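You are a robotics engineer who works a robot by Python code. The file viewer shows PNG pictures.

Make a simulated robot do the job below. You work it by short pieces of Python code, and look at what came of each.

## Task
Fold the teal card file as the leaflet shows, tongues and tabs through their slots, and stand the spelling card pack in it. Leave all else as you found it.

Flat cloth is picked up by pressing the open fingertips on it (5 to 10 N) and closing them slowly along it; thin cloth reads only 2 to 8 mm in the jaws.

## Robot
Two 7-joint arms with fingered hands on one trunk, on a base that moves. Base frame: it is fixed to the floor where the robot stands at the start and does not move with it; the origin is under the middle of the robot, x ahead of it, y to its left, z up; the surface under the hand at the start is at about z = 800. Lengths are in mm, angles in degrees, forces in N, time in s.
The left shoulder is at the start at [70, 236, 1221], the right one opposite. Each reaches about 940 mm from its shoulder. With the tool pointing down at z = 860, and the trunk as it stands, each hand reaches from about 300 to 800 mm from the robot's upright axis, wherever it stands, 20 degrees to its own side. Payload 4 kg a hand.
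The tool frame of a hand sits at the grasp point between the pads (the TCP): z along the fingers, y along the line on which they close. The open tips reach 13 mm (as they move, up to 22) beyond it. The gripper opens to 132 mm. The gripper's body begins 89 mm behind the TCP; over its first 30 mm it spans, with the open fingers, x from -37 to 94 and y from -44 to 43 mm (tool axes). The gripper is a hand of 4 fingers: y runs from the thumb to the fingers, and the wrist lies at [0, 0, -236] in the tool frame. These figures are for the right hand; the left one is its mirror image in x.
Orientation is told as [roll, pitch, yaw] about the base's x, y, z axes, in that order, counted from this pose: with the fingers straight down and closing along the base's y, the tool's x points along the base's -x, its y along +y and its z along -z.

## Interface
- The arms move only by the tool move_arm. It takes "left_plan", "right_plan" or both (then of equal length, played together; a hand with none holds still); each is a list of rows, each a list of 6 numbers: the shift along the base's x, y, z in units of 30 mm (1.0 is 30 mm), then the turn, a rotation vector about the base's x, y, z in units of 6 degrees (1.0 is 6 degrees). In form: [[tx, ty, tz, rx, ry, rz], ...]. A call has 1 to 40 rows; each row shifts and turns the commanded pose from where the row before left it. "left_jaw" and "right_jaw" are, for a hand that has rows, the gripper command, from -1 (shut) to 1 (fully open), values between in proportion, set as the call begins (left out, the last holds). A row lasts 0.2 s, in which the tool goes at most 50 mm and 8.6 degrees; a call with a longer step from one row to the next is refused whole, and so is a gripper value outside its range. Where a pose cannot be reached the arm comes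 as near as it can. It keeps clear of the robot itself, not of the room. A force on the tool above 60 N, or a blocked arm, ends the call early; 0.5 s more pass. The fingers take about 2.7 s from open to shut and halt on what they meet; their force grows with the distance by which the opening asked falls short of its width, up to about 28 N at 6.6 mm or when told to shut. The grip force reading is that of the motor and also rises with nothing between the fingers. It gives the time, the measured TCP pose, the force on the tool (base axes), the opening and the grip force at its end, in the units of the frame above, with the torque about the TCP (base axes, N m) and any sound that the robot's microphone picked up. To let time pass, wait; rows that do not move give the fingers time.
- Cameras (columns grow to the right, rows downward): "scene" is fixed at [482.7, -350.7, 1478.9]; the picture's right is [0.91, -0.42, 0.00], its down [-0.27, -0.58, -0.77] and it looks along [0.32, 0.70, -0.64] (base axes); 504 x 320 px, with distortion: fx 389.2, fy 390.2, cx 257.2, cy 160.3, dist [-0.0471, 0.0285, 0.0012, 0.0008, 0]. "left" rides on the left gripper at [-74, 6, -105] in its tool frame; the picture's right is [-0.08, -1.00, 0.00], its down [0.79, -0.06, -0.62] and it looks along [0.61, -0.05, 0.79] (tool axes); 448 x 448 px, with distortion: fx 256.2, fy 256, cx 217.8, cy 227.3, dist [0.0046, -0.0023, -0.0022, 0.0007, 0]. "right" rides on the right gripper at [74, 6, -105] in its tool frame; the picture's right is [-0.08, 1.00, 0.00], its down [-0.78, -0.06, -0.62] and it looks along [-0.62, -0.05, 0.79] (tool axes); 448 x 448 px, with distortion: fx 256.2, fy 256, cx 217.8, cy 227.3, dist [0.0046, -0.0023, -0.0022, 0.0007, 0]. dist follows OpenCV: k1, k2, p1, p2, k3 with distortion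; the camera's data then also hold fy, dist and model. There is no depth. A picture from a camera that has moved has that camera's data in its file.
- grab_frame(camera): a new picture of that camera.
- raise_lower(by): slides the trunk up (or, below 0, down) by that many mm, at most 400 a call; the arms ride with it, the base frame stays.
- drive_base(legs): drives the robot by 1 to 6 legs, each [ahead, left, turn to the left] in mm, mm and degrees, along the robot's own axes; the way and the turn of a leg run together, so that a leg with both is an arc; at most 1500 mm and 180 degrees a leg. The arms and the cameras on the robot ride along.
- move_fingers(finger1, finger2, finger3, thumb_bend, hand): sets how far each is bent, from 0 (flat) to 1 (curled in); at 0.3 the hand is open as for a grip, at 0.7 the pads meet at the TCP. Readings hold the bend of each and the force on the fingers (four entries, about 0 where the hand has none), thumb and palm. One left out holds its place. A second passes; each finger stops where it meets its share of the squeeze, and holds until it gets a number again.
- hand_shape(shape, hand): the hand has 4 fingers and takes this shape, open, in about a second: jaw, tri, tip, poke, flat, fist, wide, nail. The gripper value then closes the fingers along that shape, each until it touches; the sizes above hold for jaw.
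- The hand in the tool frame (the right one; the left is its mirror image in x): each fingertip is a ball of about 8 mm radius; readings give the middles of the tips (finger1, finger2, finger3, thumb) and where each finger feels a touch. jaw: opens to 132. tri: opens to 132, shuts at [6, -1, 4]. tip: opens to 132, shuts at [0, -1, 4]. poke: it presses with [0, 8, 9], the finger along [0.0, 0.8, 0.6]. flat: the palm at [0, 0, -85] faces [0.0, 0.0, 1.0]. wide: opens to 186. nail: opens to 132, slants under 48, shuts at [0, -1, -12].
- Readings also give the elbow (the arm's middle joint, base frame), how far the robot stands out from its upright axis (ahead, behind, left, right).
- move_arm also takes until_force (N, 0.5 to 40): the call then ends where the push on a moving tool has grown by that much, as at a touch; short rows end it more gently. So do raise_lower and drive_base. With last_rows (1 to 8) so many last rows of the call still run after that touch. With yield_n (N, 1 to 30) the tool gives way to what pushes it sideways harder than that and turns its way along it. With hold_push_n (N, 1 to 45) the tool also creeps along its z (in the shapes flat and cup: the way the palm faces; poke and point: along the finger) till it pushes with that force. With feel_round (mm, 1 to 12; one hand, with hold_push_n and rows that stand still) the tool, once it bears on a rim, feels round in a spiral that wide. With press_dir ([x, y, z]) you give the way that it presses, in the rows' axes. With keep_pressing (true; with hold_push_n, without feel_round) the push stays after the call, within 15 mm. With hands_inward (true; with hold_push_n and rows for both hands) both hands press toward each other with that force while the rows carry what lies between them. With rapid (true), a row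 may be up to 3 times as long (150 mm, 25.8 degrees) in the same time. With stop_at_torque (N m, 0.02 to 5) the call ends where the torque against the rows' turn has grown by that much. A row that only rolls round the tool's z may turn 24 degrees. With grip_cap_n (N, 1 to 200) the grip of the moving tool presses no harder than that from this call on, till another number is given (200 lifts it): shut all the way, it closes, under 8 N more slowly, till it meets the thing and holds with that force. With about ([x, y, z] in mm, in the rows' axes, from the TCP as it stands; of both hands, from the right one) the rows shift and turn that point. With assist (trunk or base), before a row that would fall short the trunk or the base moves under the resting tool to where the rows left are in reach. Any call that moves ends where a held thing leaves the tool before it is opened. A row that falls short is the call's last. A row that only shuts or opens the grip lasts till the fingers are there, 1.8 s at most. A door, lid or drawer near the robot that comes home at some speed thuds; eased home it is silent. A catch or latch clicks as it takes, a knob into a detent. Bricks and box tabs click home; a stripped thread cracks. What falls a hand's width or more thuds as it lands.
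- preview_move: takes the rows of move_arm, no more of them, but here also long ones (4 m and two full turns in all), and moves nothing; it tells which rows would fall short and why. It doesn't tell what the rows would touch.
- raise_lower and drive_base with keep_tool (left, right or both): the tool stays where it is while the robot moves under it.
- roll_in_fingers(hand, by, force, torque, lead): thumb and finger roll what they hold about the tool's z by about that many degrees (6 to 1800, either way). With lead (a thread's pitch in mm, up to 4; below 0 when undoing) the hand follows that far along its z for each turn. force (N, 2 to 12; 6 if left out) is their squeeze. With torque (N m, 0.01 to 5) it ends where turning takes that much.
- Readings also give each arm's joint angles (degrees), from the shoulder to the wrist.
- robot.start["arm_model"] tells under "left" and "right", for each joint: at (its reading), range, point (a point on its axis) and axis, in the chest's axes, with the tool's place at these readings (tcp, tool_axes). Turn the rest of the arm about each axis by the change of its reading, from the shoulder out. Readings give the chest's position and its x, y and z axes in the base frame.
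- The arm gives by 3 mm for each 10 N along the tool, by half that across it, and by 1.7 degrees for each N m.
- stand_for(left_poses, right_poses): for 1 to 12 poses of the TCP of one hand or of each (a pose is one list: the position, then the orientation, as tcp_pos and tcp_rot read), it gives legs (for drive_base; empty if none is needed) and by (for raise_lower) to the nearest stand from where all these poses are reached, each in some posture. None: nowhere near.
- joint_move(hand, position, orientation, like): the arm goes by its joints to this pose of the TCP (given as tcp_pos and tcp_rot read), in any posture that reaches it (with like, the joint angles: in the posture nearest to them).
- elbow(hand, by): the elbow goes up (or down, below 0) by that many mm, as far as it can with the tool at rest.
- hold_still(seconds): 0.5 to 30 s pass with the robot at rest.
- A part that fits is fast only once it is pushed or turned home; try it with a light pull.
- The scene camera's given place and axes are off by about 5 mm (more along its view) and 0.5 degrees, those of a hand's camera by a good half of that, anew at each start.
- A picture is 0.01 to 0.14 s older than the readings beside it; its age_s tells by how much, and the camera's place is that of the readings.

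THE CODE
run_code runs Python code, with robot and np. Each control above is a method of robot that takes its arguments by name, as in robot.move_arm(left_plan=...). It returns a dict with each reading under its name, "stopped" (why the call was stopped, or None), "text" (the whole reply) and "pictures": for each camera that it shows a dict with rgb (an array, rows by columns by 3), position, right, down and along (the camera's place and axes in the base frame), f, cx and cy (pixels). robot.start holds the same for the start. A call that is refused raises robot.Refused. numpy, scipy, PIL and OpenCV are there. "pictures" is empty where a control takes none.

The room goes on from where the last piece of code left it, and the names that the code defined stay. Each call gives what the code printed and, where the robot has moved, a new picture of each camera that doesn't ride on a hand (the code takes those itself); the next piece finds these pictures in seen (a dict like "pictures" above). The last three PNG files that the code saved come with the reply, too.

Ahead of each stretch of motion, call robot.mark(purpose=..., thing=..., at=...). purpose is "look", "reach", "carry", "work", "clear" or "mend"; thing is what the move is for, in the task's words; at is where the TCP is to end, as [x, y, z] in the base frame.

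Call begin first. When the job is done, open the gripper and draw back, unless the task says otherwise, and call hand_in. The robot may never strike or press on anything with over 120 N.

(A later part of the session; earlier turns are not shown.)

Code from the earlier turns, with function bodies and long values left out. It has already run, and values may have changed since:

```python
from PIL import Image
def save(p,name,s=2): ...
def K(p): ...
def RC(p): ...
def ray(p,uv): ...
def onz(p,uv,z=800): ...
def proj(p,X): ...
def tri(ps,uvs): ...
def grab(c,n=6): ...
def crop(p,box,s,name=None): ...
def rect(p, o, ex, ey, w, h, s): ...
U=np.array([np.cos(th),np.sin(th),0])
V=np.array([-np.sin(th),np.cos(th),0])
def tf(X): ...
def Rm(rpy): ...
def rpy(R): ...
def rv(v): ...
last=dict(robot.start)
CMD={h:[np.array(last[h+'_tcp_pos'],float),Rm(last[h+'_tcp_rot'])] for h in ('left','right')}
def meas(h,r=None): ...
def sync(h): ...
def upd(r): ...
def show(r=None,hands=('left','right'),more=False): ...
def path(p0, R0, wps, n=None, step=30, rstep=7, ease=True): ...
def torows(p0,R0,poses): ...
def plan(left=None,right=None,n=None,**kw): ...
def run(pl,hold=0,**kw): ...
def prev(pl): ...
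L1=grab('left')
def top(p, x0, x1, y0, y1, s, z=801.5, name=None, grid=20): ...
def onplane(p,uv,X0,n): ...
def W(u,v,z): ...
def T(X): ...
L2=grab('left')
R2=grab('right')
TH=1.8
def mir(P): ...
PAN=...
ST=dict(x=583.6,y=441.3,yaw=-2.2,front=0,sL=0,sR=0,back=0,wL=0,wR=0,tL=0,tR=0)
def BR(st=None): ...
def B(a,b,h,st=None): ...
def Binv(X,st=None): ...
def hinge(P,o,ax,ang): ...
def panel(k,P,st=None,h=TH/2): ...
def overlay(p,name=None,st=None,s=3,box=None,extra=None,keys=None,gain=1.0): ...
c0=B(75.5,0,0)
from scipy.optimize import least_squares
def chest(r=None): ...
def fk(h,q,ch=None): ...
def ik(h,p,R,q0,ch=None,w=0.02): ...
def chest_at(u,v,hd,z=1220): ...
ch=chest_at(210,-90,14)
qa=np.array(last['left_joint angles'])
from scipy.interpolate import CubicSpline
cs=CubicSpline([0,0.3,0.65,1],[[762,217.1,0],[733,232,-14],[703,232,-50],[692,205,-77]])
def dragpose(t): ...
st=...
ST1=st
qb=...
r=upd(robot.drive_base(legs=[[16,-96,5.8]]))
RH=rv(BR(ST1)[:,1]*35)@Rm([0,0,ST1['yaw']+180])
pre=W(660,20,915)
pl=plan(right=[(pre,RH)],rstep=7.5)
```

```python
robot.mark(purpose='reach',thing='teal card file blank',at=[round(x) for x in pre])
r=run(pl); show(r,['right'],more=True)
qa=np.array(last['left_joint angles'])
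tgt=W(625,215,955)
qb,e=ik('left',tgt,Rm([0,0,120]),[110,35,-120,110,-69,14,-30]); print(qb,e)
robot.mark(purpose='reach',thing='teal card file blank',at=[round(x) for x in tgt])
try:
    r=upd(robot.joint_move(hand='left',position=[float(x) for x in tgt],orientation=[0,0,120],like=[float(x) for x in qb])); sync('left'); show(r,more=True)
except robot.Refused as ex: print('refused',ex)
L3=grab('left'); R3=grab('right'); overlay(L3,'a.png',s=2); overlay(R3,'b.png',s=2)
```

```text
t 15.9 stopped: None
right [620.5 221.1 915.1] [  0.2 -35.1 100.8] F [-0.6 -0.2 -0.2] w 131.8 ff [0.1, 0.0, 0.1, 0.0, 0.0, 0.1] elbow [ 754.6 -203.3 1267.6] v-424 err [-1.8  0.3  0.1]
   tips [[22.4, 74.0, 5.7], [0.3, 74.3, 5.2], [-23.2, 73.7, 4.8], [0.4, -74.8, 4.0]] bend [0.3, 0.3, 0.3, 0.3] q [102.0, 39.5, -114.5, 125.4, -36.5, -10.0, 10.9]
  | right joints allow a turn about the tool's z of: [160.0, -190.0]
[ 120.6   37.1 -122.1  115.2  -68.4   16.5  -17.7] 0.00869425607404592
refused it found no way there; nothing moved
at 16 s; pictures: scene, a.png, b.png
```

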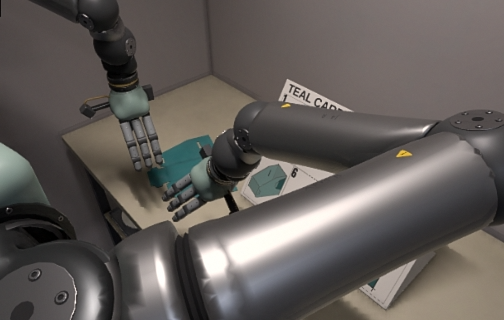

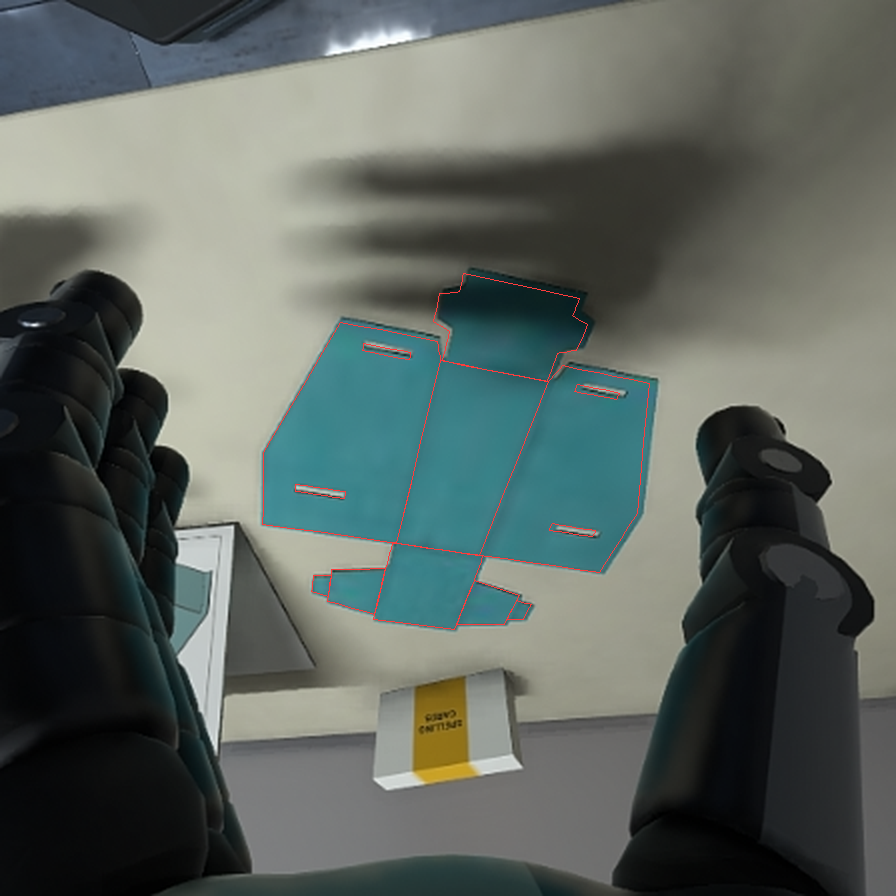

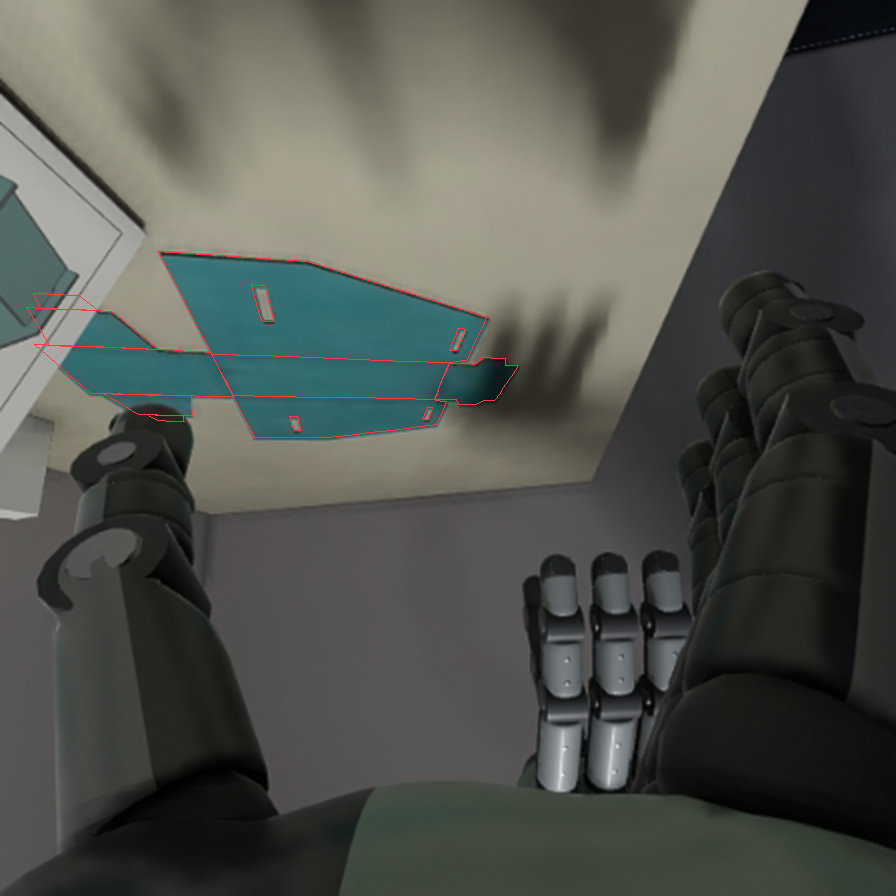

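```python
qm=np.array([45,84,-48,122,-66,5,5.])
pm,Rmm,P_=fk('left',qm); print(T(pm),rpy(Rmm))
tgt=c0+[0,0,120]
qb,e=ik('left',tgt,Rm([0,0,88]),[105,25,-118,85,-69,14,-60]); print(qb,e)
for a,b in[(qa,qm),(qm,qb)]:
    for t in np.linspace(0,1,7):
        p,R,P_=fk('left',a+(b-a)*t); print(round(t,1),'tcp',T(p),'z',R[:,2],'elbow',T(P_[3]),'wrist',T(P_[5]))
```

```text
[560.  333.7 906.6] [  12.6   22.7 -176.8]
[ 109.1   20.4 -122.5   79.4  -67.8   22.2  -65.7] 0.01599471448223281
0.0 tcp [618.7 214.2 953.1] z [-0.  0. -1.] elbow [ 421.3  379.6 1392.3] wrist [ 620.1  212.9 1189.5]
0.2 tcp [607.  346.4 998.1] z [ 0.1  0.1 -1. ] elbow [ 332.7  416.5 1419.9] wrist [ 584.6  321.9 1232.2]
0.3 tcp [ 565.1  433.4 1017. ] z [ 0.1  0.2 -1. ] elbow [ 246.6  445.1 1410.8] wrist [ 527.4  404.5 1248.6]
0.5 tcp [ 525.5  469.2 1001.2] z [ 0.2  0.1 -1. ] elbow [ 180.   467.1 1369.5] wrist [ 474.7  453.9 1231.6]
0.7 tcp [511.8 457.  964. ] z [ 0.3  0.  -1. ] elbow [ 146.   483.6 1308.3] wrist [ 448.1  468.2 1191.4]
0.8 tcp [527.8 406.9 927.3] z [ 0.3 -0.1 -0.9] elbow [ 149.9  494.9 1244.3] wrist [ 455.   450.2 1148. ]
1.0 tcp [560.  333.7 906.6] z [ 0.4 -0.2 -0.9] elbow [ 188.7  500.1 1194.9] wrist [ 486.9  405.8 1119.5]
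0.0 tcp [560.  333.7 906.6] z [ 0.4 -0.2 -0.9] elbow [ 188.7  500.1 1194.9] wrist [ 486.9  405.8 1119.5]
0.2 tcp [597.1 280.1 886.4] z [ 0.4 -0.3 -0.9] elbow [ 246.8  496.4 1164.1] wrist [ 538.4  382.5 1091.2]
0.3 tcp [629.6 227.8 874. ] z [ 0.3 -0.4 -0.9] elbow [ 313.6  482.5 1156.1] wrist [ 592.6  345.5 1075.6]
0.5 tcp [657.2 188.4 867.2] z [ 0.2 -0.4 -0.9] elbow [ 380.2  458.1 1171.1] wrist [ 643.4  303.  1073.5]
0.7 tcp [684.4 171.3 867.2] z [ 0.1 -0.4 -0.9] elbow [ 438.5  423.3 1206.4] wrist [ 688.2  263.7 1084.7]
0.8 tcp [718.  181.4 880.5] z [ 0.  -0.2 -1. ] elbow [ 481.9  378.8 1256.8] wrist [ 727.3  234.1 1110.8]
1.0 tcp [761.5 215.9 920. ] z [ 0.  0. -1.] elbow [ 506.5  325.6 1315.1] wrist [ 761.4  215.9 1156.4]
at 16 s; pictures: none, as the robot has not moved
```

```python
qm=np.array([45,84,-42,120,-68,5,0.])
pm,Rmm,P_=fk('left',qm); print(T(pm),rpy(Rmm))
tgt=c0+[0,0,125]+V*15
qb,e=ik('left',tgt,Rm([0,0,88]),[105,25,-118,85,-69,14,-60]); print(qb,e)
robot.mark(purpose='reach',thing='teal card file blank',at=[round(x) for x in tgt])
try:
    r=upd(robot.joint_move(hand='left',position=[float(x) for x in pm],orientation=[float(x) for x in rpy(Rmm)],like=[float(x) for x in qm])); sync('left'); show(r,['left'],more=True)
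    if not r['stopped']:
        r=upd(robot.joint_move(hand='left',position=[float(x) for x in tgt],orientation=[0,0,88],like=[float(x) for x in qb])); sync('left'); show(r,more=True)
except robot.Refused as ex: print('refused',ex)
L3b=grab('left'); R3b=grab('right'); overlay(L3b,'a.png',s=2); overlay(R3b,'b.png',s=2)
```

```text
[584.6 358.3 941. ] [  7.3  26.8 178.8]
[ 109.7   21.6 -123.    78.9  -68.1   22.8  -67.6] 0.016905864546396747
t 20.0 stopped: None
left [447.1 519.2 942. ] [  7.5  26.9 179. ] F [-0.3 -0.6 -0.1] w 131.8 ff [0.0, 0.0, 0.0, 0.1, 0.0, 0.0] elbow [  24.4  535.3 1200.6] v502 err [0. 0. 0.]
   tips [[-22.9, 73.4, 4.9], [0.3, 74.6, 4.2], [23.3, 74.0, 3.9], [-0.2, -75.4, 4.3]] bend [0.3, 0.3, 0.3, 0.3] q [43.2, 84.3, -40.0, 121.0, -67.9, 4.9, 0.7]
t 23.0 stopped: None
left [654.9 451.4 925.2] [ 0.1  0.  88. ] F [ 0.6  1.3 -0.1] w 131.8 ff [0.0, 0.0, 0.0, 0.0, 0.0, 0.0] elbow [ 370.8  474.  1312.3] v338 err [0. 0. 0.]
   tips [[-22.9, 73.4, 4.9], [0.3, 74.6, 4.2], [23.3, 74.0, 3.9], [-0.2, -75.4, 4.3]] bend [0.3, 0.3, 0.3, 0.3] q [109.1, 22.5, -120.4, 79.7, -70.4, 21.2, -67.9]
right [621.5 222.  915.8] [  0.2 -35.1 100.8] F [ 0.8 -0.4  0.9] w 131.8 ff [0.0, 0.0, 0.1, 0.0, 0.0, 0.0] elbow [ 754.1 -203.  1268.1] v-424 err [-0.8  1.2  0.8]
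   tips [[22.4, 74.0, 5.7], [0.3, 74.3, 5.2], [-23.2, 73.7, 4.8], [0.4, -74.8, 4.0]] bend [0.3, 0.3, 0.3, 0.3] q [102.7, 39.3, -115.2, 125.5, -36.0, -9.9, 11.2]
at 23 s; pictures: scene, a.png, b.png
```

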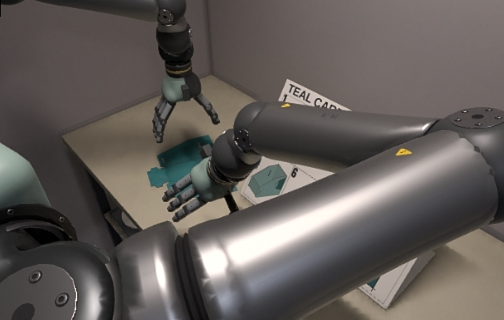

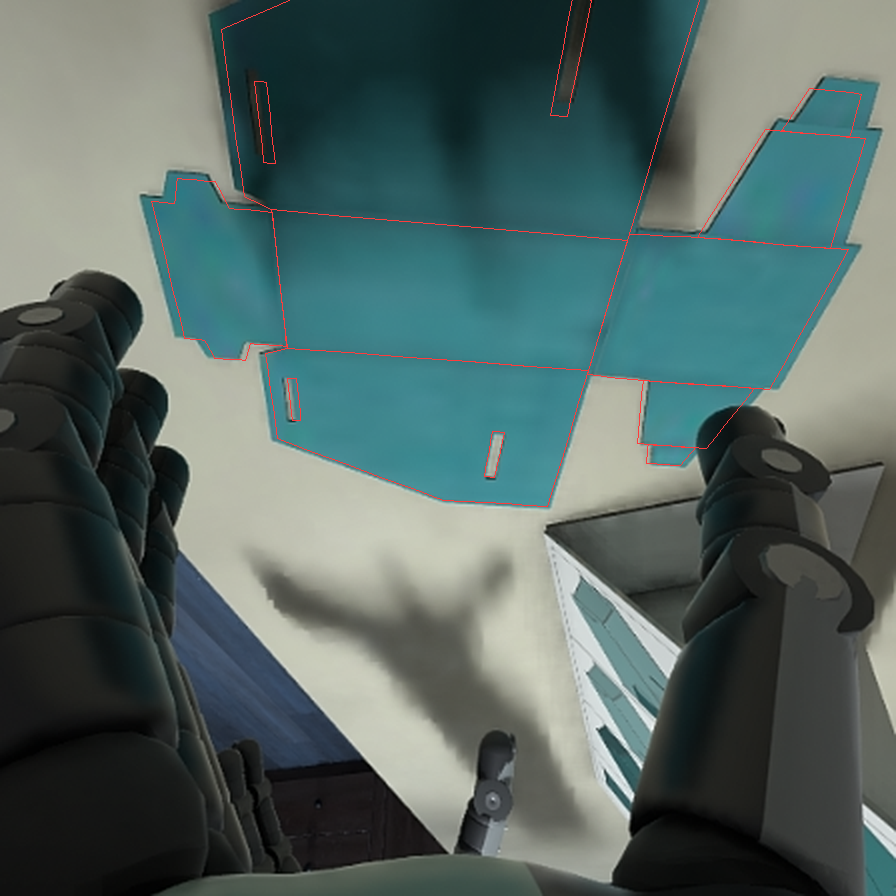

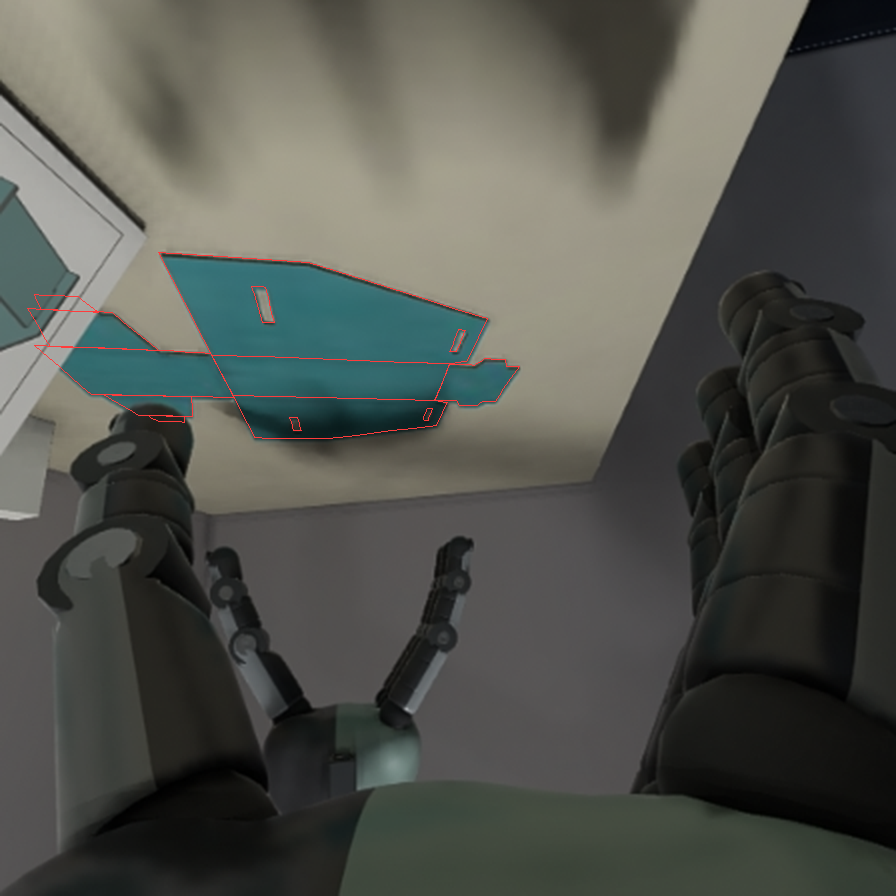

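```python
from scipy.ndimage import map_coordinates
CAL={'left':np.zeros(6),'right':np.zeros(6)}
def corr(p,c,cal=None):
    d=CAL[c] if cal is None else cal
    R=RC(p.get('raw',p)).T; U_,_,Vt=np.linalg.svd(R); R=U_@Vt
    q=dict(p); q['raw']=p.get('raw',p); R2_=R@rv(d[3:])
    q['position']=np.array(q['raw']['position'])+R@d[:3]; q['right'],q['down'],q['along']=R2_.T
    return q
# half outline (b>0), from the front's middle to the back's middle
names=['fH','fW','t1','t2','t3','t4','tW','hb','so','sb1','sb2','sa','sH','LB','bw','w0','w1','w2','w3','wW','ta0','ta1','ta2','ta3','taW','bH','f0','f1','f2','f3','r0','r1','r2','r3','th']
sh0=np.array([49,30.5,39.7,36.5,21.5,17.5,40,31.5,10.8,35.5,88,86,127,151,35,180.5,190.5,230.5,239.5,75,197,200.5,220.5,224,88.3,247.5,-1.2,3.2,48.5,74.5,108.3,114.7,73,106,1.8])
def edges(sh):
    g=dict(zip(names,sh)); G=type('G',(),g)
    o=[(-G.fH,0),(-G.fH,G.fW),(-G.t1,G.fW),(-G.t2,G.tW),(-G.t3,G.tW),(-G.t4,G.fW),(0,G.fW),(0,G.hb),(-G.so,G.sb1),(-G.so,G.sb2),(G.sa,G.sH),(G.LB,G.sH),(G.LB,G.bw-1),(G.w0,G.bw),(G.w1,G.wW),(G.ta0,G.wW),(G.ta1,G.taW),(G.ta2,G.taW),(G.ta3,G.wW),(G.w2,G.wW),(G.w3,G.bw),(G.bH,G.bw),(G.bH,0)]
    E=[(o[i],o[i+1]) for i in range(len(o)-1) if i!=6]
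    for a0,a1,b0,b1 in[(G.f0,G.f1,G.f2,G.f3),(G.r0,G.r1,G.r2,G.r3)]:
        s=[(a0,b0),(a1,b0),(a1,b1),(a0,b1)]; E+=[(s[i],s[(i+1)%4]) for i in range(4)]
    E=np.array(E,float); M=E[:,::-1].copy(); M[:,:,1]*=-1
    return np.vstack([E,M])   # outward normal = left of the direction
E0=edges(sh0); SAM=[]
for i,(a,b) in enumerate(E0):
    L=np.linalg.norm(b-a); n=max(1,int(L/6))
    for t in ((np.arange(n)+.5)/n if n>1 else [.5]): SAM.append((i,t))
SI=np.array([s[0] for s in SAM]); STt=np.array([s[1] for s in SAM])
def samp(p,sh,pose,zt):
    E=edges(sh); a=E[SI,0]; b=E[SI,1]; x=a+(b-a)*STt[:,None]; d=(b-a)/np.linalg.norm(b-a,axis=1)[:,None]; nn=np.c_[-d[:,1],d[:,0]]
    R=rv([0,0,pose[2]]); X=np.c_[x,np.zeros(len(x))]@R.T+[pose[0],pose[1],zt]; N=np.c_[nn,np.zeros(len(x))]@R.T; D=np.c_[d,np.zeros(len(x))]@R.T
    vis=((p['position']-X)*N).sum(1)>0; X[:,2]+=np.where(vis,0,sh[-1])
    u=proj(p,X); t=proj(p,X+D*0.5)-u; t/=np.linalg.norm(t,axis=1)[:,None]; n=np.c_[-t[:,1],t[:,0]]; sg=np.sign(((proj(p,X+N*0.5)-u)*n).sum(1)); return u,n*sg[:,None]
def detect(p,u,n,w):
    im=p['rgb'].astype(float); s=np.arange(-w-2,w+2.01,0.25); Q=u[:,None]+n[:,None]*s[None,:,None]
    v=np.stack([map_coordinates(im[...,c],[Q[...,1],Q[...,0]],order=1,mode='nearest') for c in range(3)],-1); lum=v@[.3,.59,.11]
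    g=(lum[:,4:]-lum[:,:-4]); g[:,:6]=0; g[:,-6:]=0; k=g.argmax(1); ok=np.zeros(len(u),bool); pos=np.zeros(len(u))
    for i in range(len(u)):
        j=k[i]; lo,hi=max(j-4,0),j+5; ww=np.maximum(g[i,lo:hi]-0.4*g[i,j],0)
        if ww.sum()<=0: continue
        pos[i]=(s[2:-2][lo:hi]*ww).sum()/ww.sum(); vi=v[i,max(j+2-10,0)]; vo=v[i,min(j+2+6,len(s)-1)]
        ok[i]=g[i,j]>12 and vi[1]>vi[0]*1.2 and vo[0]>60 and 3<u[i,0]<im.shape[1]-3 and 3<u[i,1]<im.shape[0]-3
    return u+n*pos[:,None],ok
IM=[('left',L1),('left',L2),('left',L3),('left',L3b),('right',R2),('right',R3),('right',R3b)]
x=np.r_[np.zeros(12),583.6,441.3,-2.2,800,sh0]
def un(x): return {'left':x[:6],'right':x[6:12]},x[12:15],x[15],x[16:]
for w in [7,4,2.5,2]:
    cal,pose,zt,sh=un(x); obs=[]
    for c,p in IM:
        q=corr(p,c,cal[c]); u,n=samp(q,sh,pose,zt); obs.append(detect(q,u,n,w))
    def f(x):
        cal,pose,zt,sh=un(x); R=[]
        for (c,p),(o,ok) in zip(IM,obs):
            u,n=samp(corr(p,c,cal[c]),sh,pose,zt); R.append(((o-u)*n).sum(1)[ok]*0.7)
        return np.r_[np.concatenate(R),x[:12]/np.array([3,3,3,.3,.3,.3]*2)*.7,(zt-800)/1.5,(sh-sh0)/3]
    s=least_squares(f,x,loss='soft_l1',f_scale=0.4,max_nfev=15); x=s.x; print(w,[o[1].sum() for o in obs],np.median(np.abs(s.fun)))
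cal,pose,zt,sh=un(x)
with np.printoptions(precision=2): print(cal,pose,zt)
print(dict(zip(names,sh.round(1).tolist())))
```

```text
7 [np.int64(225), np.int64(214), np.int64(213), np.int64(164), np.int64(189), np.int64(183), np.int64(173)] 0.10254146290906273
4 [np.int64(223), np.int64(213), np.int64(216), np.int64(172), np.int64(189), np.int64(182), np.int64(169)] 0.09541383967001986
2.5 [np.int64(231), np.int64(218), np.int64(224), np.int64(172), np.int64(189), np.int64(178), np.int64(166)] 0.09344762131790424
2 [np.int64(230), np.int64(216), np.int64(224), np.int64(172), np.int64(189), np.int64(178), np.int64(166)] 0.09257935486804988
{'left': array([-0.58, -4.11,  9.96, -0.41, -0.09,  0.33]), 'right': array([ 0.59, -2.83,  2.61,  0.1 , -0.11,  0.25])} [582.59 441.73  -2.62] 797.1682794058273
{'fH': 48.6, 'fW': 30.3, 't1': 39.2, 't2': 36.0, 't3': 20.7, 't4': 16.7, 'tW': 39.9, 'hb': 32.0, 'so': 10.8, 'sb1': 36.0, 'sb2': 87.5, 'sa': 86.6, 'sH': 126.3, 'LB': 151.0, 'bw': 34.9, 'w0': 180.4, 'w1': 190.1, 'w2': 229.9, 'w3': 239.4, 'wW': 74.7, 'ta0': 196.3, 'ta1': 199.9, 'ta2': 219.9, 'ta3': 223.7, 'taW': 88.0, 'bH': 246.9, 'f0': -0.7, 'f1': 3.1, 'f2': 48.3, 'f3': 74.1, 'r0': 108.6, 'r1': 114.2, 'r2': 73.5, 'r3': 105.4, 'th': 1.8}
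at 23 s; pictures: none, as the robot has not moved
```

```python
XC=x.copy(); CAL.update(cal); ST.update(x=pose[0],y=pose[1],yaw=pose[2]); ZT=zt
def G(c,n=5): return corr(grab(c,n),c)
c0=B(75.5,0,0); c0[2]=800
robot.mark(purpose='reach',thing='teal card file blank',at=[round(c0[0]),round(c0[1]),818])
r=run(plan(left=[(c0+[0,0,32],Rm([0,0,87.5]))],n=7),left_jaw=0.5); show(r,['left'],more=True)
r=run(plan(left=[(c0+[0,0,10],Rm([0,0,87.5]))],n=11,ease=False),until_force=3); show(r,['left'],more=True)
print(r['text'])
```

```text
t 24.7 stopped: None
left [656.9 439.8 832.4] [ 0.3  0.  87.5] F [0.7 0.4 0.5] w 98.9 ff [0.0, 0.0, 0.1, 0.1, 0.0, 0.1] elbow [ 395.1  469.3 1260.1] v326 err [-1.1  1.5  0.4]
   tips [[-23.1, 57.2, 6.3], [0.3, 57.8, 6.2], [22.5, 57.4, 5.6], [-0.2, -58.7, 3.7]] bend [0.4, 0.4, 0.4, 0.41] q [99.5, 19.7, -123.1, 76.6, -62.8, 15.4, -66.5]
  | left joints allow a turn about the tool's z of: [120.0, -250.0]
t 27.2 stopped: stopped in row 10 (left hand): the force on the tool changed by as much as was asked; the commanded pose now lies on the row's line, as far along as the tool got
left [656.3 438.8 815.5] [ 0.3  0.  87.5] F [-1.1 -0.2 -0.2] w 99.1 ff [0.3, 0.0, 0.0, 0.0, 0.0, 0.0] elbow [ 394.1  466.7 1254.5] v324 err [0. 0. 0.]
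   tips [[-22.6, 58.2, 5.6], [0.7, 57.9, 6.5], [23.2, 58.1, 5.9], [0.2, -58.7, 3.7]] bend [0.4, 0.4, 0.4, 0.41] q [97.8, 19.2, -123.4, 75.5, -61.7, 14.5, -66.8]
  | left joints allow a turn about the tool's z of: [120.0, -250.0]
  | stopped in row 10 (left hand): the force on the tool changed by as much as was asked; the commanded pose now lies on the row's line, as far along as the tool got
clock: 27.2
left_tcp_pos: [656.3, 438.8, 815.5]
left_tcp_rot: [0.3, 0.0, 87.5]
left_contact_force: [-1.1, -0.2, -0.2]
left_torque: [-0.01, 0.01, 0.04]
left_gripper_width: 99.1
left_grip_force: 0.1
left_shape: jaw
left_bend: [0.4, 0.4, 0.4, 0.41]
left_finger forces: [0.3, 0.0, 0.0, 0.0, 0.0, 0.0]
left_fingertips: [[-22.6, 58.2, 5.6], [0.7, 57.9, 6.5], [23.2, 58.1, 5.9], [0.2, -58.7, 3.7]]
left_joint angles: [97.8, 19.2, -123.4, 75.5, -61.7, 14.5, -66.8]
left_elbow: [394.1, 466.7, 1254.5]
right_tcp_pos: [621.4, 222.0, 915.8]
right_tcp_rot: [0.2, -35.1, 100.8]
right_contact_force: [0.5, -0.8, 0.4]
right_torque: [0.0, -0.02, -0.01]
right_gripper_width: 131.8
right_grip_force: 0.2
right_shape: jaw
right_bend: [0.3, 0.3, 0.3, 0.3]
right_finger forces: [0.0, 0.0, 0.0, 0.1, 0.1, 0.0]
right_fingertips: [[22.4, 74.0, 5.7], [0.3, 74.3, 5.2], [-23.2, 73.7, 4.8], [0.4, -74.8, 4.0]]
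right_joint angles: [102.3, 39.2, -115.5, 125.4, -35.7, -10.3, 10.8]
right_elbow: [755.4, -201.9, 1274.0]
left joints allow a turn about the tool's z of: [120.0, -250.0]
trunk travel left (down, up): [-703.0, 237.0]
robot x, y, heading: [227.1, -24.4, 31.9]
stands out: [682.0, 288.0, 409.0, 511.0]
chest position: [229.1, -19.6, 1224.0]
chest axes: [[0.8477, 0.5305, -0.004], [-0.5305, 0.8477, 0.0002], [0.0035, 0.002, 1.0]]
stopped in row 10 (left hand): the force on the tool changed by as much as was asked; the commanded pose now lies on the row's line, as far along as the tool got
at 27 s; pictures: scene
```

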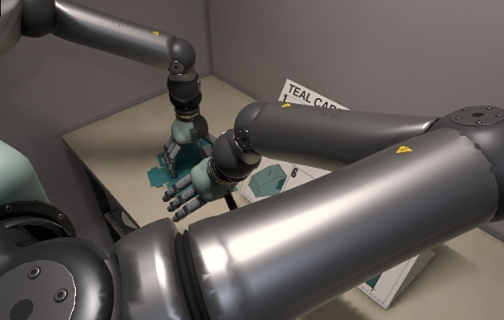

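```python
tl=rv([-1.6,0,0])
robot.mark(purpose='carry',thing='teal card file blank',at=[round(x) for x in W(692,205,813)])
p0=CMD['left'][0].copy()
r=run(plan(left=[(p0+[0,0,-1],Rm([0,0,87.5])@tl)],n=2),hold=3,hold_push_n=9); show(r,['left'],more=True)
p0=CMD['left'][0].copy(); off=p0-dragpose(0)[0]
ts=(1-np.cos(np.linspace(0,np.pi,23)[1:]))/2
dr=[(dragpose(t)[0]+off,Rm([0,0,dragpose(t)[1]+89.7])@tl) for t in ts]
prev({'left':dr})
```

```text
t 28.4 stopped: None
left [658.6 437.9 815.1] [ 0.7  0.2 87.7] F [-1.6 -1.1  8.7] w 99.5 ff [0.9, 0.3, 0.0, 0.0, 7.4, 0.0] elbow [ 402.2  466.1 1250.8] v321 err [0. 0. 0.]
   tips [[-22.4, 58.7, 4.7], [0.2, 58.0, 4.6], [23.2, 58.2, 4.7], [-0.1, -59.5, 3.3]] bend [0.4, 0.4, 0.4, 0.4] q [97.5, 18.6, -123.5, 74.2, -61.9, 15.2, -67.2]
  | left joints allow a turn about the tool's z of: [120.0, -250.0]
every row is in reach
left fingertips at the last pose, as now bent (base frame): [[607.0, 468.0, 808.0], [584.0, 463.0, 808.0], [561.0, 459.0, 808.0], [605.0, 348.0, 806.0]]
at 28 s; pictures: scene
```

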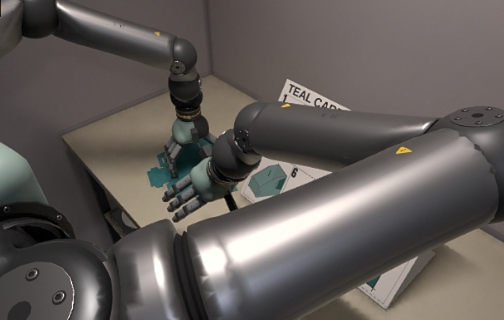

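```python
dr=[(dragpose(t)[0]+off,Rm([0,0,dragpose(t)[1]+89.8])) for t in ts]
dr=[(p0,Rm([0,0,87.7]))]+dr
r=run({'left':dr},hold_push_n=9); show(r,more=True)
L4=G('left'); R4=G('right'); overlay(L4,'a.png',st=ST1,s=2); overlay(R4,'b.png',st=ST1,s=2)
```

```text
t 33.5 stopped: None
left [595.6 407.1 814.7] [ 0.2 -0.2 10.7] F [-1.2  3.   9.1] w 99.6 ff [1.2, 0.6, 2.1, 0.0, 5.3, 0.0] elbow [ 371.7  479.9 1293.5] v343 err [0. 0. 0.]
   tips [[-22.4, 58.7, 4.7], [0.2, 58.0, 4.6], [23.2, 58.2, 4.7], [-0.3, -59.5, 3.9]] bend [0.4, 0.4, 0.4, 0.4] q [106.8, 22.5, -134.4, 96.6, -51.0, 10.8, -129.5]
right [621.  222.  916.1] [  0.3 -35.1 100.8] F [-0.7  1.   0.2] w 131.8 ff [0.0, 0.0, 0.0, 0.0, 0.1, 0.0] elbow [ 755.4 -201.9 1274. ] v-423 err [-1.3  1.2  1.1]
   tips [[22.4, 74.0, 5.7], [0.3, 74.3, 5.2], [-23.2, 73.7, 4.8], [0.4, -74.8, 4.0]] bend [0.3, 0.3, 0.3, 0.3] q [102.2, 39.2, -115.5, 125.2, -35.6, -10.2, 10.8]
  | left joints allow a turn about the tool's z of: [40.0, -310.0]
at 34 s; pictures: scene, a.png, b.png
```

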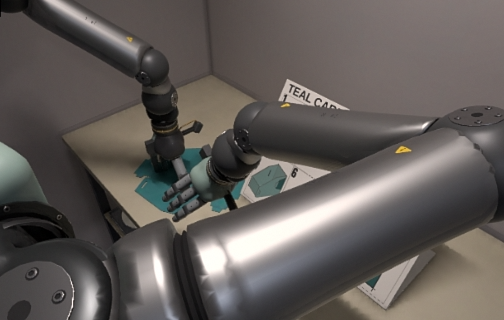

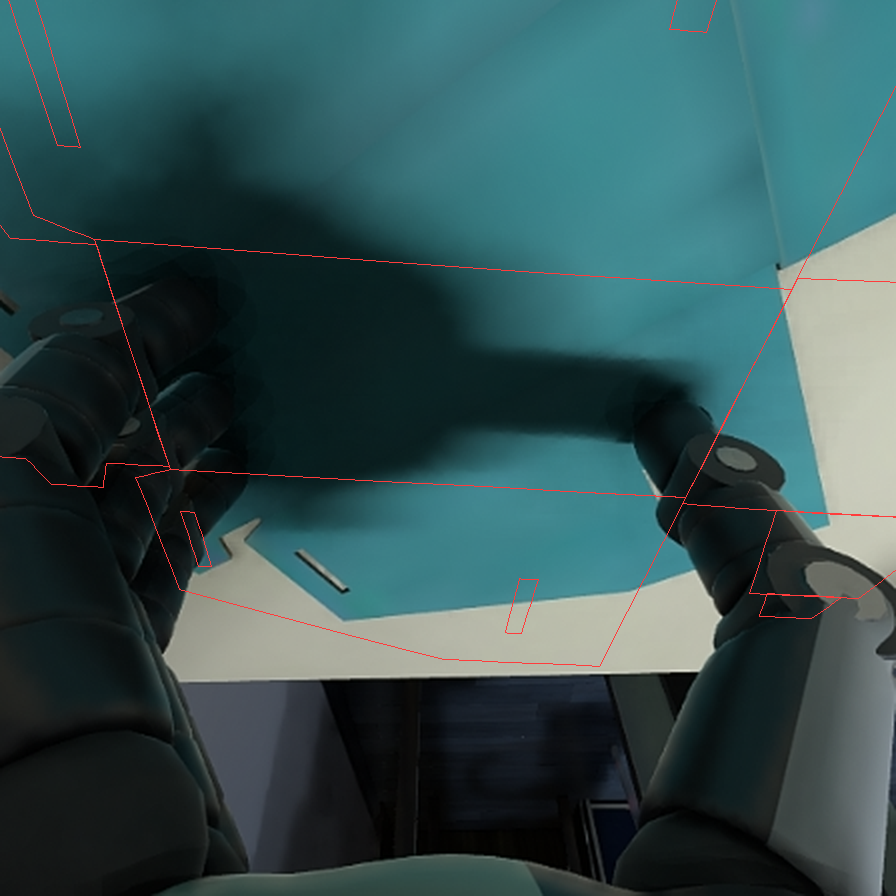

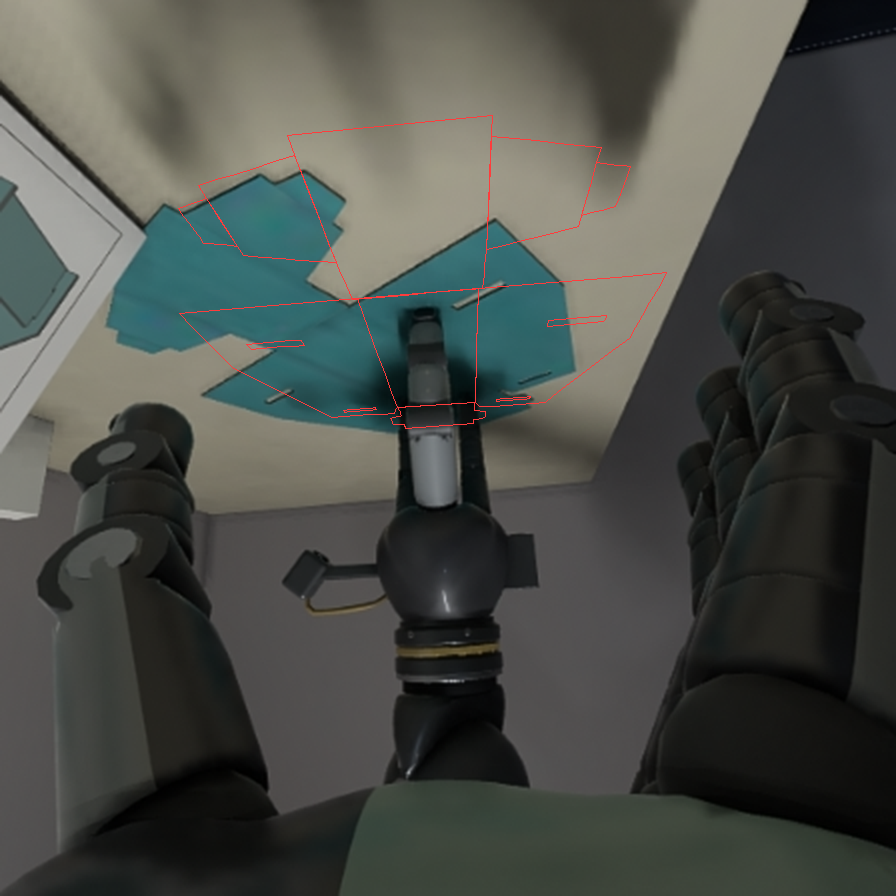

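```python
def fitflat(ims,pose,ws=(8,4,2.5)):
    pose=np.array(pose,float)
    for w in ws:
        obs=[detect(q,*samp(q,sh,pose,ZT),w) for q in ims]
        def f(x): return np.concatenate([((o-u)*n).sum(1)[ok] for q,(o,ok) in zip(ims,obs) for u,n in [samp(q,sh,x,ZT)]])
        s=least_squares(f,pose,loss='soft_l1',f_scale=0.4); pose=s.x
    print(pose,[o[1].sum() for o in obs],np.median(np.abs(s.fun))); return pose
def px2(uv,s=2,o=(0,0)): return (np.array(uv,float)+.5)/s-.5+np.array(o)
A=onz(R4,px2([[495,220],[202,395]]),ZT+1); d=A[1]-A[0]; yw=np.degrees(np.arctan2(d[1],d[0]))-90; o=A.mean(0)-rv([0,0,yw])@[151,0,0]
pose=fitflat([R4],[o[0],o[1],yw]); fitflat([L4],pose)
ST.update(x=pose[0],y=pose[1],yaw=pose[2]); print('centre',T(B(75.5,0,0)),'yaw tbl',ST['yaw']-17.8)
print('back corners',T(B(247,35,0)),T(B(247,-35,0)),'leaflet corner',T(onz(R4,px2([146,233]),ZT)[0]),T(onz(corr(R3b,'right'),px2([146,233]),ZT)[0]))
def tips(h,r=None):
    r=r or last; p,R=meas(h,r); return np.array(r[h+'_fingertips'])@R.T+p
print(Binv(tips('left')))
a=np.hstack([np.array(crop(R4,(0,40,130,220),5)),np.array(crop(R3b,(0,40,130,220),5))]); Image.fromarray(a).save('a.png'); overlay(R4,'b.png',s=2)
```

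```text
[558.9 473.  -43.3] [np.int64(176)] 0.12482240412439674
[558.1 473.6 -43.4] [np.int64(63)] 0.5249724069727744
centre [713.3 213.4 797.2] yaw tbl -61.06655022284322
back corners [826.9  80.2 797.2] [765.6  46.4 797.2] leaflet corner [784.4  59.9 797.2] [784.6  59.5 797.2]
[[ 37.6  29.9  13.1]
 [ 24.8  11.2  13.1]
 [ 11.1  -7.3  13. ]
 [120.1 -57.6  13.4]]
at 34 s; pictures: a.png, b.png
```

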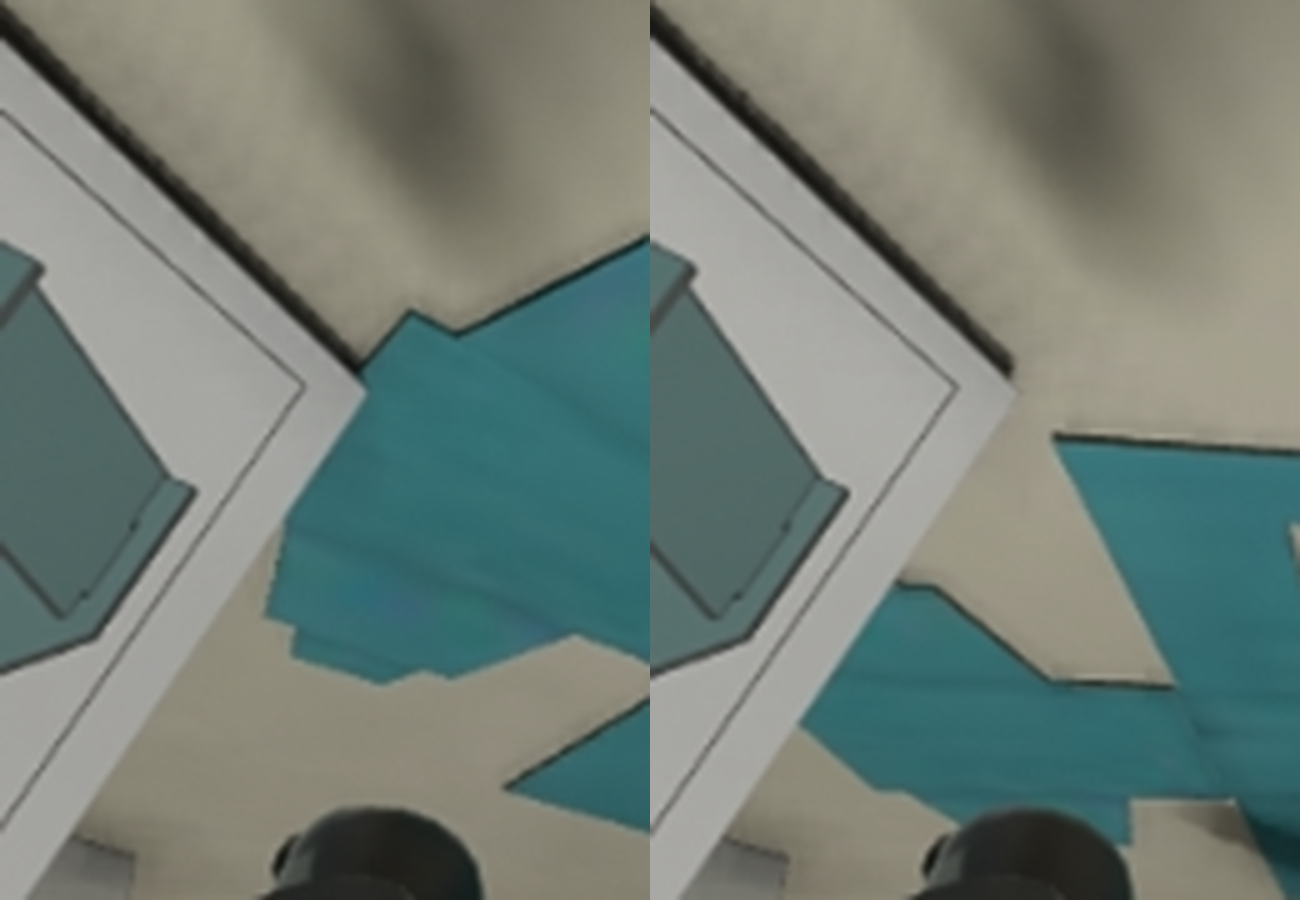

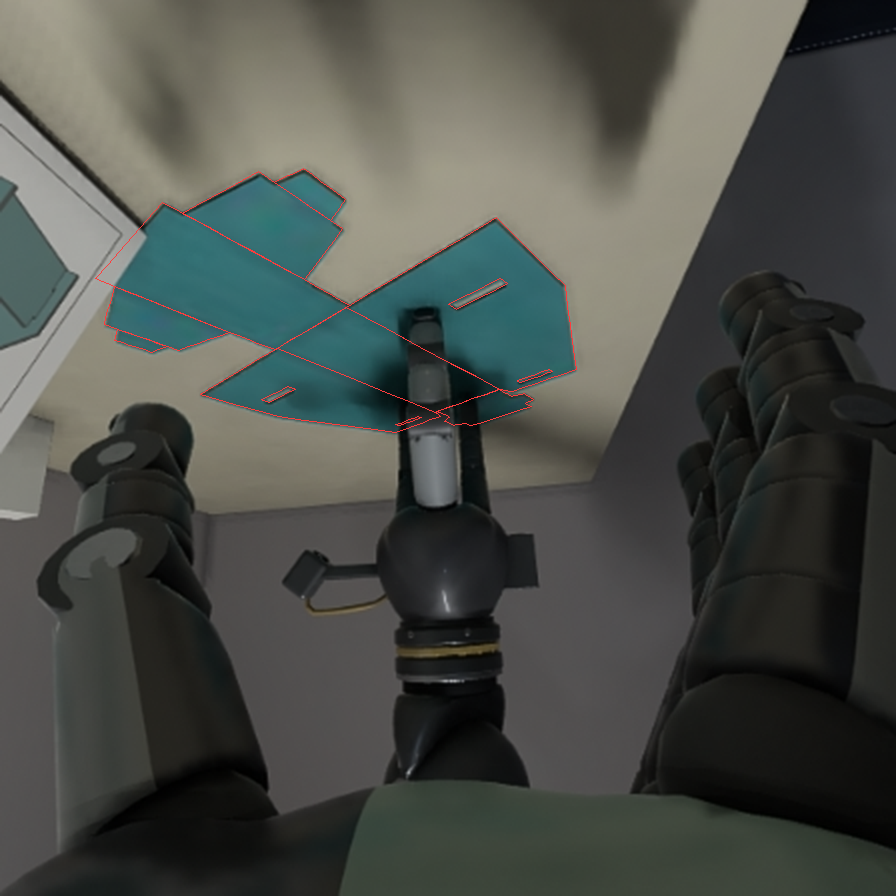

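```python
p0,R0_=CMD['left'][0].copy(),CMD['left'][1].copy()
pv=tips('left')[1]
dr=[]
for t in (1-np.cos(np.linspace(0,np.pi,15)[1:]))/2:
    d=W(-16,18,0)*min(1,t*1.6); Rz=rv([0,0,-28*t**1.3])
    dr.append((pv+d+Rz@(p0-pv),Rz@R0_))
robot.mark(purpose='mend',thing='teal card file blank',at=[round(x) for x in dr[-1][0]])
r=run({'left':dr},hold_push_n=8); show(r,['left'],more=True)
R5=G('right'); save(R5,'a.png')
```

```text
t 36.8 stopped: None
left [546.7 417.9 814.9] [  0.6  -0.2 -17.5] F [1.3 0.2 5.3] w 98.8 ff [0.0, 0.6, 0.0, 0.0, 4.8, 0.1] elbow [ 343.2  496.9 1316.1] v368 err [0. 0. 0.]
   tips [[-23.3, 57.8, 5.0], [0.2, 58.0, 4.6], [23.2, 58.2, 4.7], [-1.1, -59.2, 2.9]] bend [0.4, 0.4, 0.39, 0.4] q [111.5, 27.3, -140.7, 105.9, -46.5, 7.6, -156.4]
  | left joints allow a turn about the tool's z of: [10.0, -340.0]
at 37 s; pictures: scene, a.png
```

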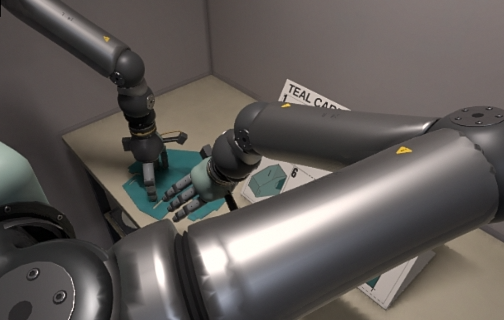

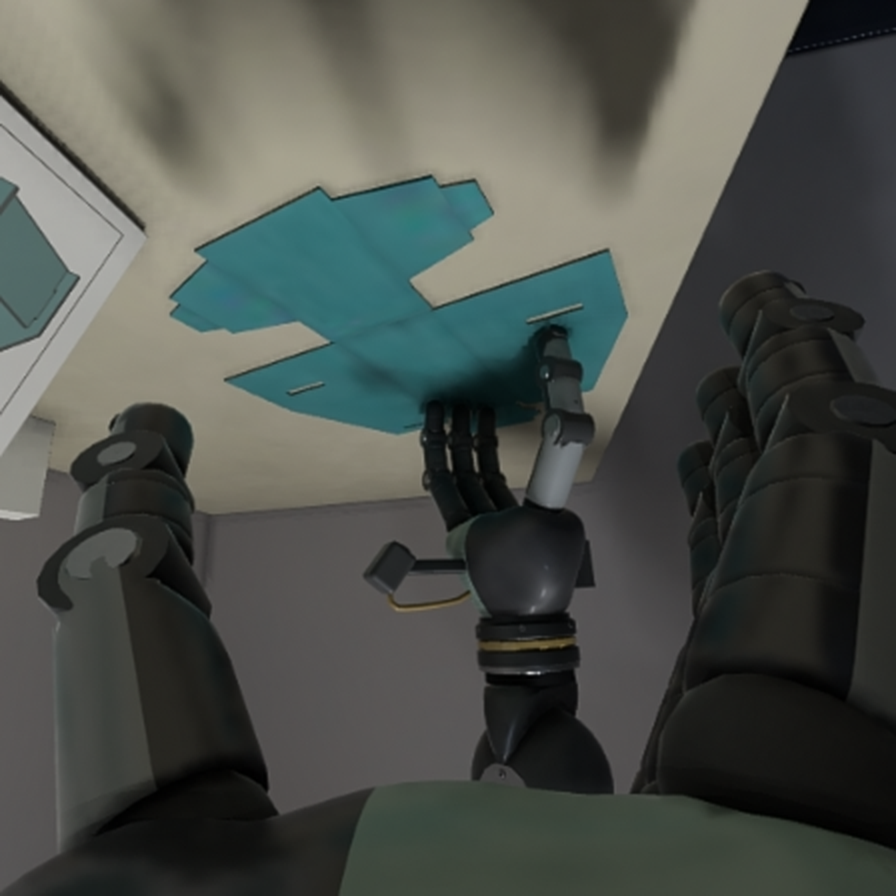

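```python
A=onz(R5,px2([[608,250],[225,380]]),ZT+1); d=A[1]-A[0]; yw=np.degrees(np.arctan2(d[1],d[0]))-90; o=A.mean(0)-rv([0,0,yw])@[151,0,0]
pose2=fitflat([R5],[o[0],o[1],yw]); L5=G('left')
IM2=[(c,p,0) for c,p in IM]+[('right',R4['raw'],1),('left',L4['raw'],1),('right',R5['raw'],2),('left',L5['raw'],2)]
def bundle(x,zfix=None,fl=False):
    n=len(IM2)
    def un(x): return {'left':x[:6],'right':x[6:12]},x[12:21].reshape(3,3),x[21],x[22:22+len(sh0)],x[22+len(sh0):].reshape(n,6)
    def cam(i,cal,e):
        c,p,k=IM2[i]; return corr(p,c,cal[c]+e[i])
    for w in [4,2.5]:
        cal,po,zt,sh,e=un(x); obs=[]
        for i,(c,p,k) in enumerate(IM2):
            q=cam(i,cal,e); u,nn=samp(q,sh,po[k],zt); obs.append(detect(q,u,nn,w))
        def f(x):
            cal,po,zt,sh,e=un(x); R=[]
            for i,((c,p,k),(o,ok)) in enumerate(zip(IM2,obs)):
                u,nn=samp(cam(i,cal,e),sh,po[k],zt); R.append(((o-u)*nn).sum(1)[ok]*0.7)
            return np.r_[np.concatenate(R),x[:12]/np.array([2,2,4,.3,.3,.3]*2)*.4,(zt-(zfix or 800))/(0.03 if zfix else 5),(sh-sh0)/6,(e/np.array([.5,.5,.5,.1,.1,.1])).ravel()*.4]
        s=least_squares(f,x,loss='soft_l1',f_scale=0.5,max_nfev=10); x=s.x
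    cal,po,zt,sh,e=un(x)
    with np.printoptions(precision=2): print(cal,po,zt,'cost',s.cost,np.median(np.abs(s.fun)),'e',np.abs(e).max(0),'LB,sH',sh[13],sh[12])
    return x,un(x)
x0=np.r_[XC[:15],ST['x'],ST['y'],ST['yaw'],pose2,ZT,sh,np.zeros(6*len(IM2))]
xa,ua=bundle(x0); xb,ub=bundle(xa,800.3)
```

```text
[543.  487.6 -55.6] [np.int64(170)] 0.2561266879760977
{'left': array([-0.35, -2.89,  6.27, -0.45, -0.02,  0.19]), 'right': array([-0.27, -0.39, -0.32,  0.09,  0.06,  0.22])} [[583.16 442.27  -2.49]
 [558.56 472.43 -43.12]
 [542.53 488.53 -55.4 ]] 799.1380276467054 cost 16.576576817330455 0.06888285716476816 e [0.43 0.51 0.71 0.49 0.1  0.05] LB,sH 151.20363791762534 127.22373385465143
{'left': array([-0.49, -1.83,  4.92, -0.38,  0.03,  0.15]), 'right': array([-0.54,  0.74, -1.25,  0.1 ,  0.08,  0.21])} [[583.29 442.21  -2.44]
 [558.69 472.28 -43.09]
 [543.4  488.12 -55.48]] 800.2998879116333 cost 13.987508275269306 0.06677661289267342 e [0.48 0.41 0.69 0.07 0.09 0.05] LB,sH 151.34922545990375 127.41636473081611
at 37 s; pictures: none, as the robot has not moved
```

```python
cal,po,ZT,sh,_=ub; CAL.update(cal); ST.update(x=po[2][0],y=po[2][1],yaw=po[2][2]); print(dict(zip(names,sh.round(1).tolist())))
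g=type('G',(),dict(zip(names,sh))); LB=g.LB; HB=g.hb
PAN={'base':[(0,-HB),(LB,-HB),(LB,HB),(0,HB)],
'front':[(0,g.fW),(-g.t4,g.fW),(-g.t3,g.tW),(-g.t2,g.tW),(-g.t1,g.fW),(-g.fH,g.fW)],
'sL':[(0,HB),(-g.so,g.sb1),(-g.so,g.sb2),(g.sa,g.sH),(LB,g.sH),(LB,HB)],
'back':[(LB,g.bw-1),(g.w0,g.bw),(g.bH,g.bw)],
'wL':[(g.w0,g.bw),(g.w1,g.wW),(g.w2,g.wW),(g.w3,g.bw)],
'tL':[(g.ta0,g.wW),(g.ta1,g.taW),(g.ta2,g.taW),(g.ta3,g.wW)],
'fsL':[(g.f0,g.f2),(g.f1,g.f2),(g.f1,g.f3),(g.f0,g.f3)],'rsL':[(g.r0,g.r2),(g.r1,g.r2),(g.r1,g.r3),(g.r0,g.r3)]}
for k in('front','back'): PAN[k]=PAN[k]+mir(PAN[k])[::-1]
for k in ['s','w','t','fs','rs']: PAN[k+'R']=mir(PAN[k+'L'])
def RB(yaw,lean=0,roll=0):
    # yaw relative to the blank; lean>0: wrist toward the back (+a); roll>0: wrist toward -b
    return BR()@rv([roll,0,0])@rv([0,lean,0])@Rm([0,0,yaw])
RH=RB(180,35); ph=B(128,0,TH+8.5)-RH@np.array([23,9,5.])
RF=RB(90); pf=B(-36,0,45)
pL=CMD['left'][0]
pl=plan(left=[(pL+[0,0,25]+V*15,CMD['left'][1]),(pf,RF)],right=[(ph+[0,0,50]+BR()[:,0]*45,RH),(ph+[0,0,8],RH)],n=14)
prev(pl)
robot.mark(purpose='reach',thing='teal card file: front flap and base',at=[round(x) for x in pf])
r=run(pl,right_jaw=-0.96); show(r,more=True)
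r=upd(robot.hand_shape(shape='nail',hand='left')); show(r,['left'],more=True)
L6=G('left'); R6=G('right'); overlay(L6,'a.png',s=2,gain=1.4); overlay(R6,'b.png',s=2,gain=1.4)
```

```text
{'fH': 49.9, 'fW': 30.5, 't1': 40.3, 't2': 37.1, 't3': 21.6, 't4': 17.7, 'tW': 40.2, 'hb': 32.2, 'so': 11.7, 'sb1': 36.2, 'sb2': 88.2, 'sa': 86.6, 'sH': 127.4, 'LB': 151.3, 'bw': 35.2, 'w0': 181.0, 'w1': 190.8, 'w2': 230.8, 'w3': 240.6, 'wW': 75.2, 'ta0': 197.0, 'ta1': 200.6, 'ta2': 220.8, 'ta3': 224.5, 'taW': 88.6, 'bH': 248.0, 'f0': -1.5, 'f1': 2.3, 'f2': 48.7, 'f3': 74.6, 'r0': 108.6, 'r1': 114.4, 'r2': 74.1, 'r3': 106.2, 'th': 1.7}
every row is in reach
left fingertips at the last pose, as now bent (base frame): [[508.0, 580.0, 837.0], [489.0, 568.0, 837.0], [469.0, 556.0, 837.0], [555.0, 471.0, 840.0]]
right fingertips at the last pose, as now bent (base frame): [[561.0, 347.0, 819.0], [550.0, 362.0, 832.0], [539.0, 378.0, 845.0], [673.0, 447.0, 832.0]]
t 40.1 stopped: None
left [520.8 519.8 843.5] [-0.3 -0.3 34.6] F [-0.7  0.6  0.5] w 98.5 ff [0.0, 0.1, 0.0, 0.1, 0.0, 0.0] elbow [ 256.8  543.5 1274.1] v439 err [-2.2  2.  -1.8]
   tips [[-23.3, 57.8, 5.0], [-0.6, 57.2, 5.6], [23.0, 57.1, 5.3], [-1.1, -59.2, 2.9]] bend [0.4, 0.4, 0.4, 0.4] q [105.1, 45.3, -124.6, 97.7, -64.7, 7.2, -126.8]
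right [612.1 403.6 835.4] [  0.4 -35.2 124.2] F [ 0.5 -0.5  0.5] w 49.3 ff [0.0, 0.0, 0.0, 0.0, 0.0, 0.0] elbow [ 713.9  -12.4 1212.8] v-230 err [-2.2  2.7 -0.5]
   tips [[23.3, 29.0, 5.4], [0.1, 29.5, 5.2], [-23.2, 29.2, 4.9], [0.1, -37.4, 4.5]] bend [0.57, 0.57, 0.57, 0.53] q [91.1, 7.0, -116.8, 78.3, -29.5, 16.6, -12.8]
  | left joints allow a turn about the tool's z of: [50.0, -300.0]
  | right joints allow a turn about the tool's z of: [230.0, -180.0]
t 41.1 stopped: None
left [520.7 519.7 843.3] [-0.3 -0.1 34.5] F [-0.3  0.7  0.1] w 130.3 ff [0.0, 0.0, 0.0, 0.1, 0.0, 0.0] elbow [ 256.8  543.5 1274.1] v439 err [-2.3  1.9 -2. ]
   tips [[-23.1, 99.7, -8.8], [-0.1, 74.2, 5.6], [22.7, 99.9, -10.8], [0.4, -73.8, 4.4]] bend [0.05, 0.3, 0.02, 0.31] q [105.1, 45.3, -124.7, 97.7, -64.6, 7.2, -126.8]
at 42 s; pictures: scene, a.png, b.png
```

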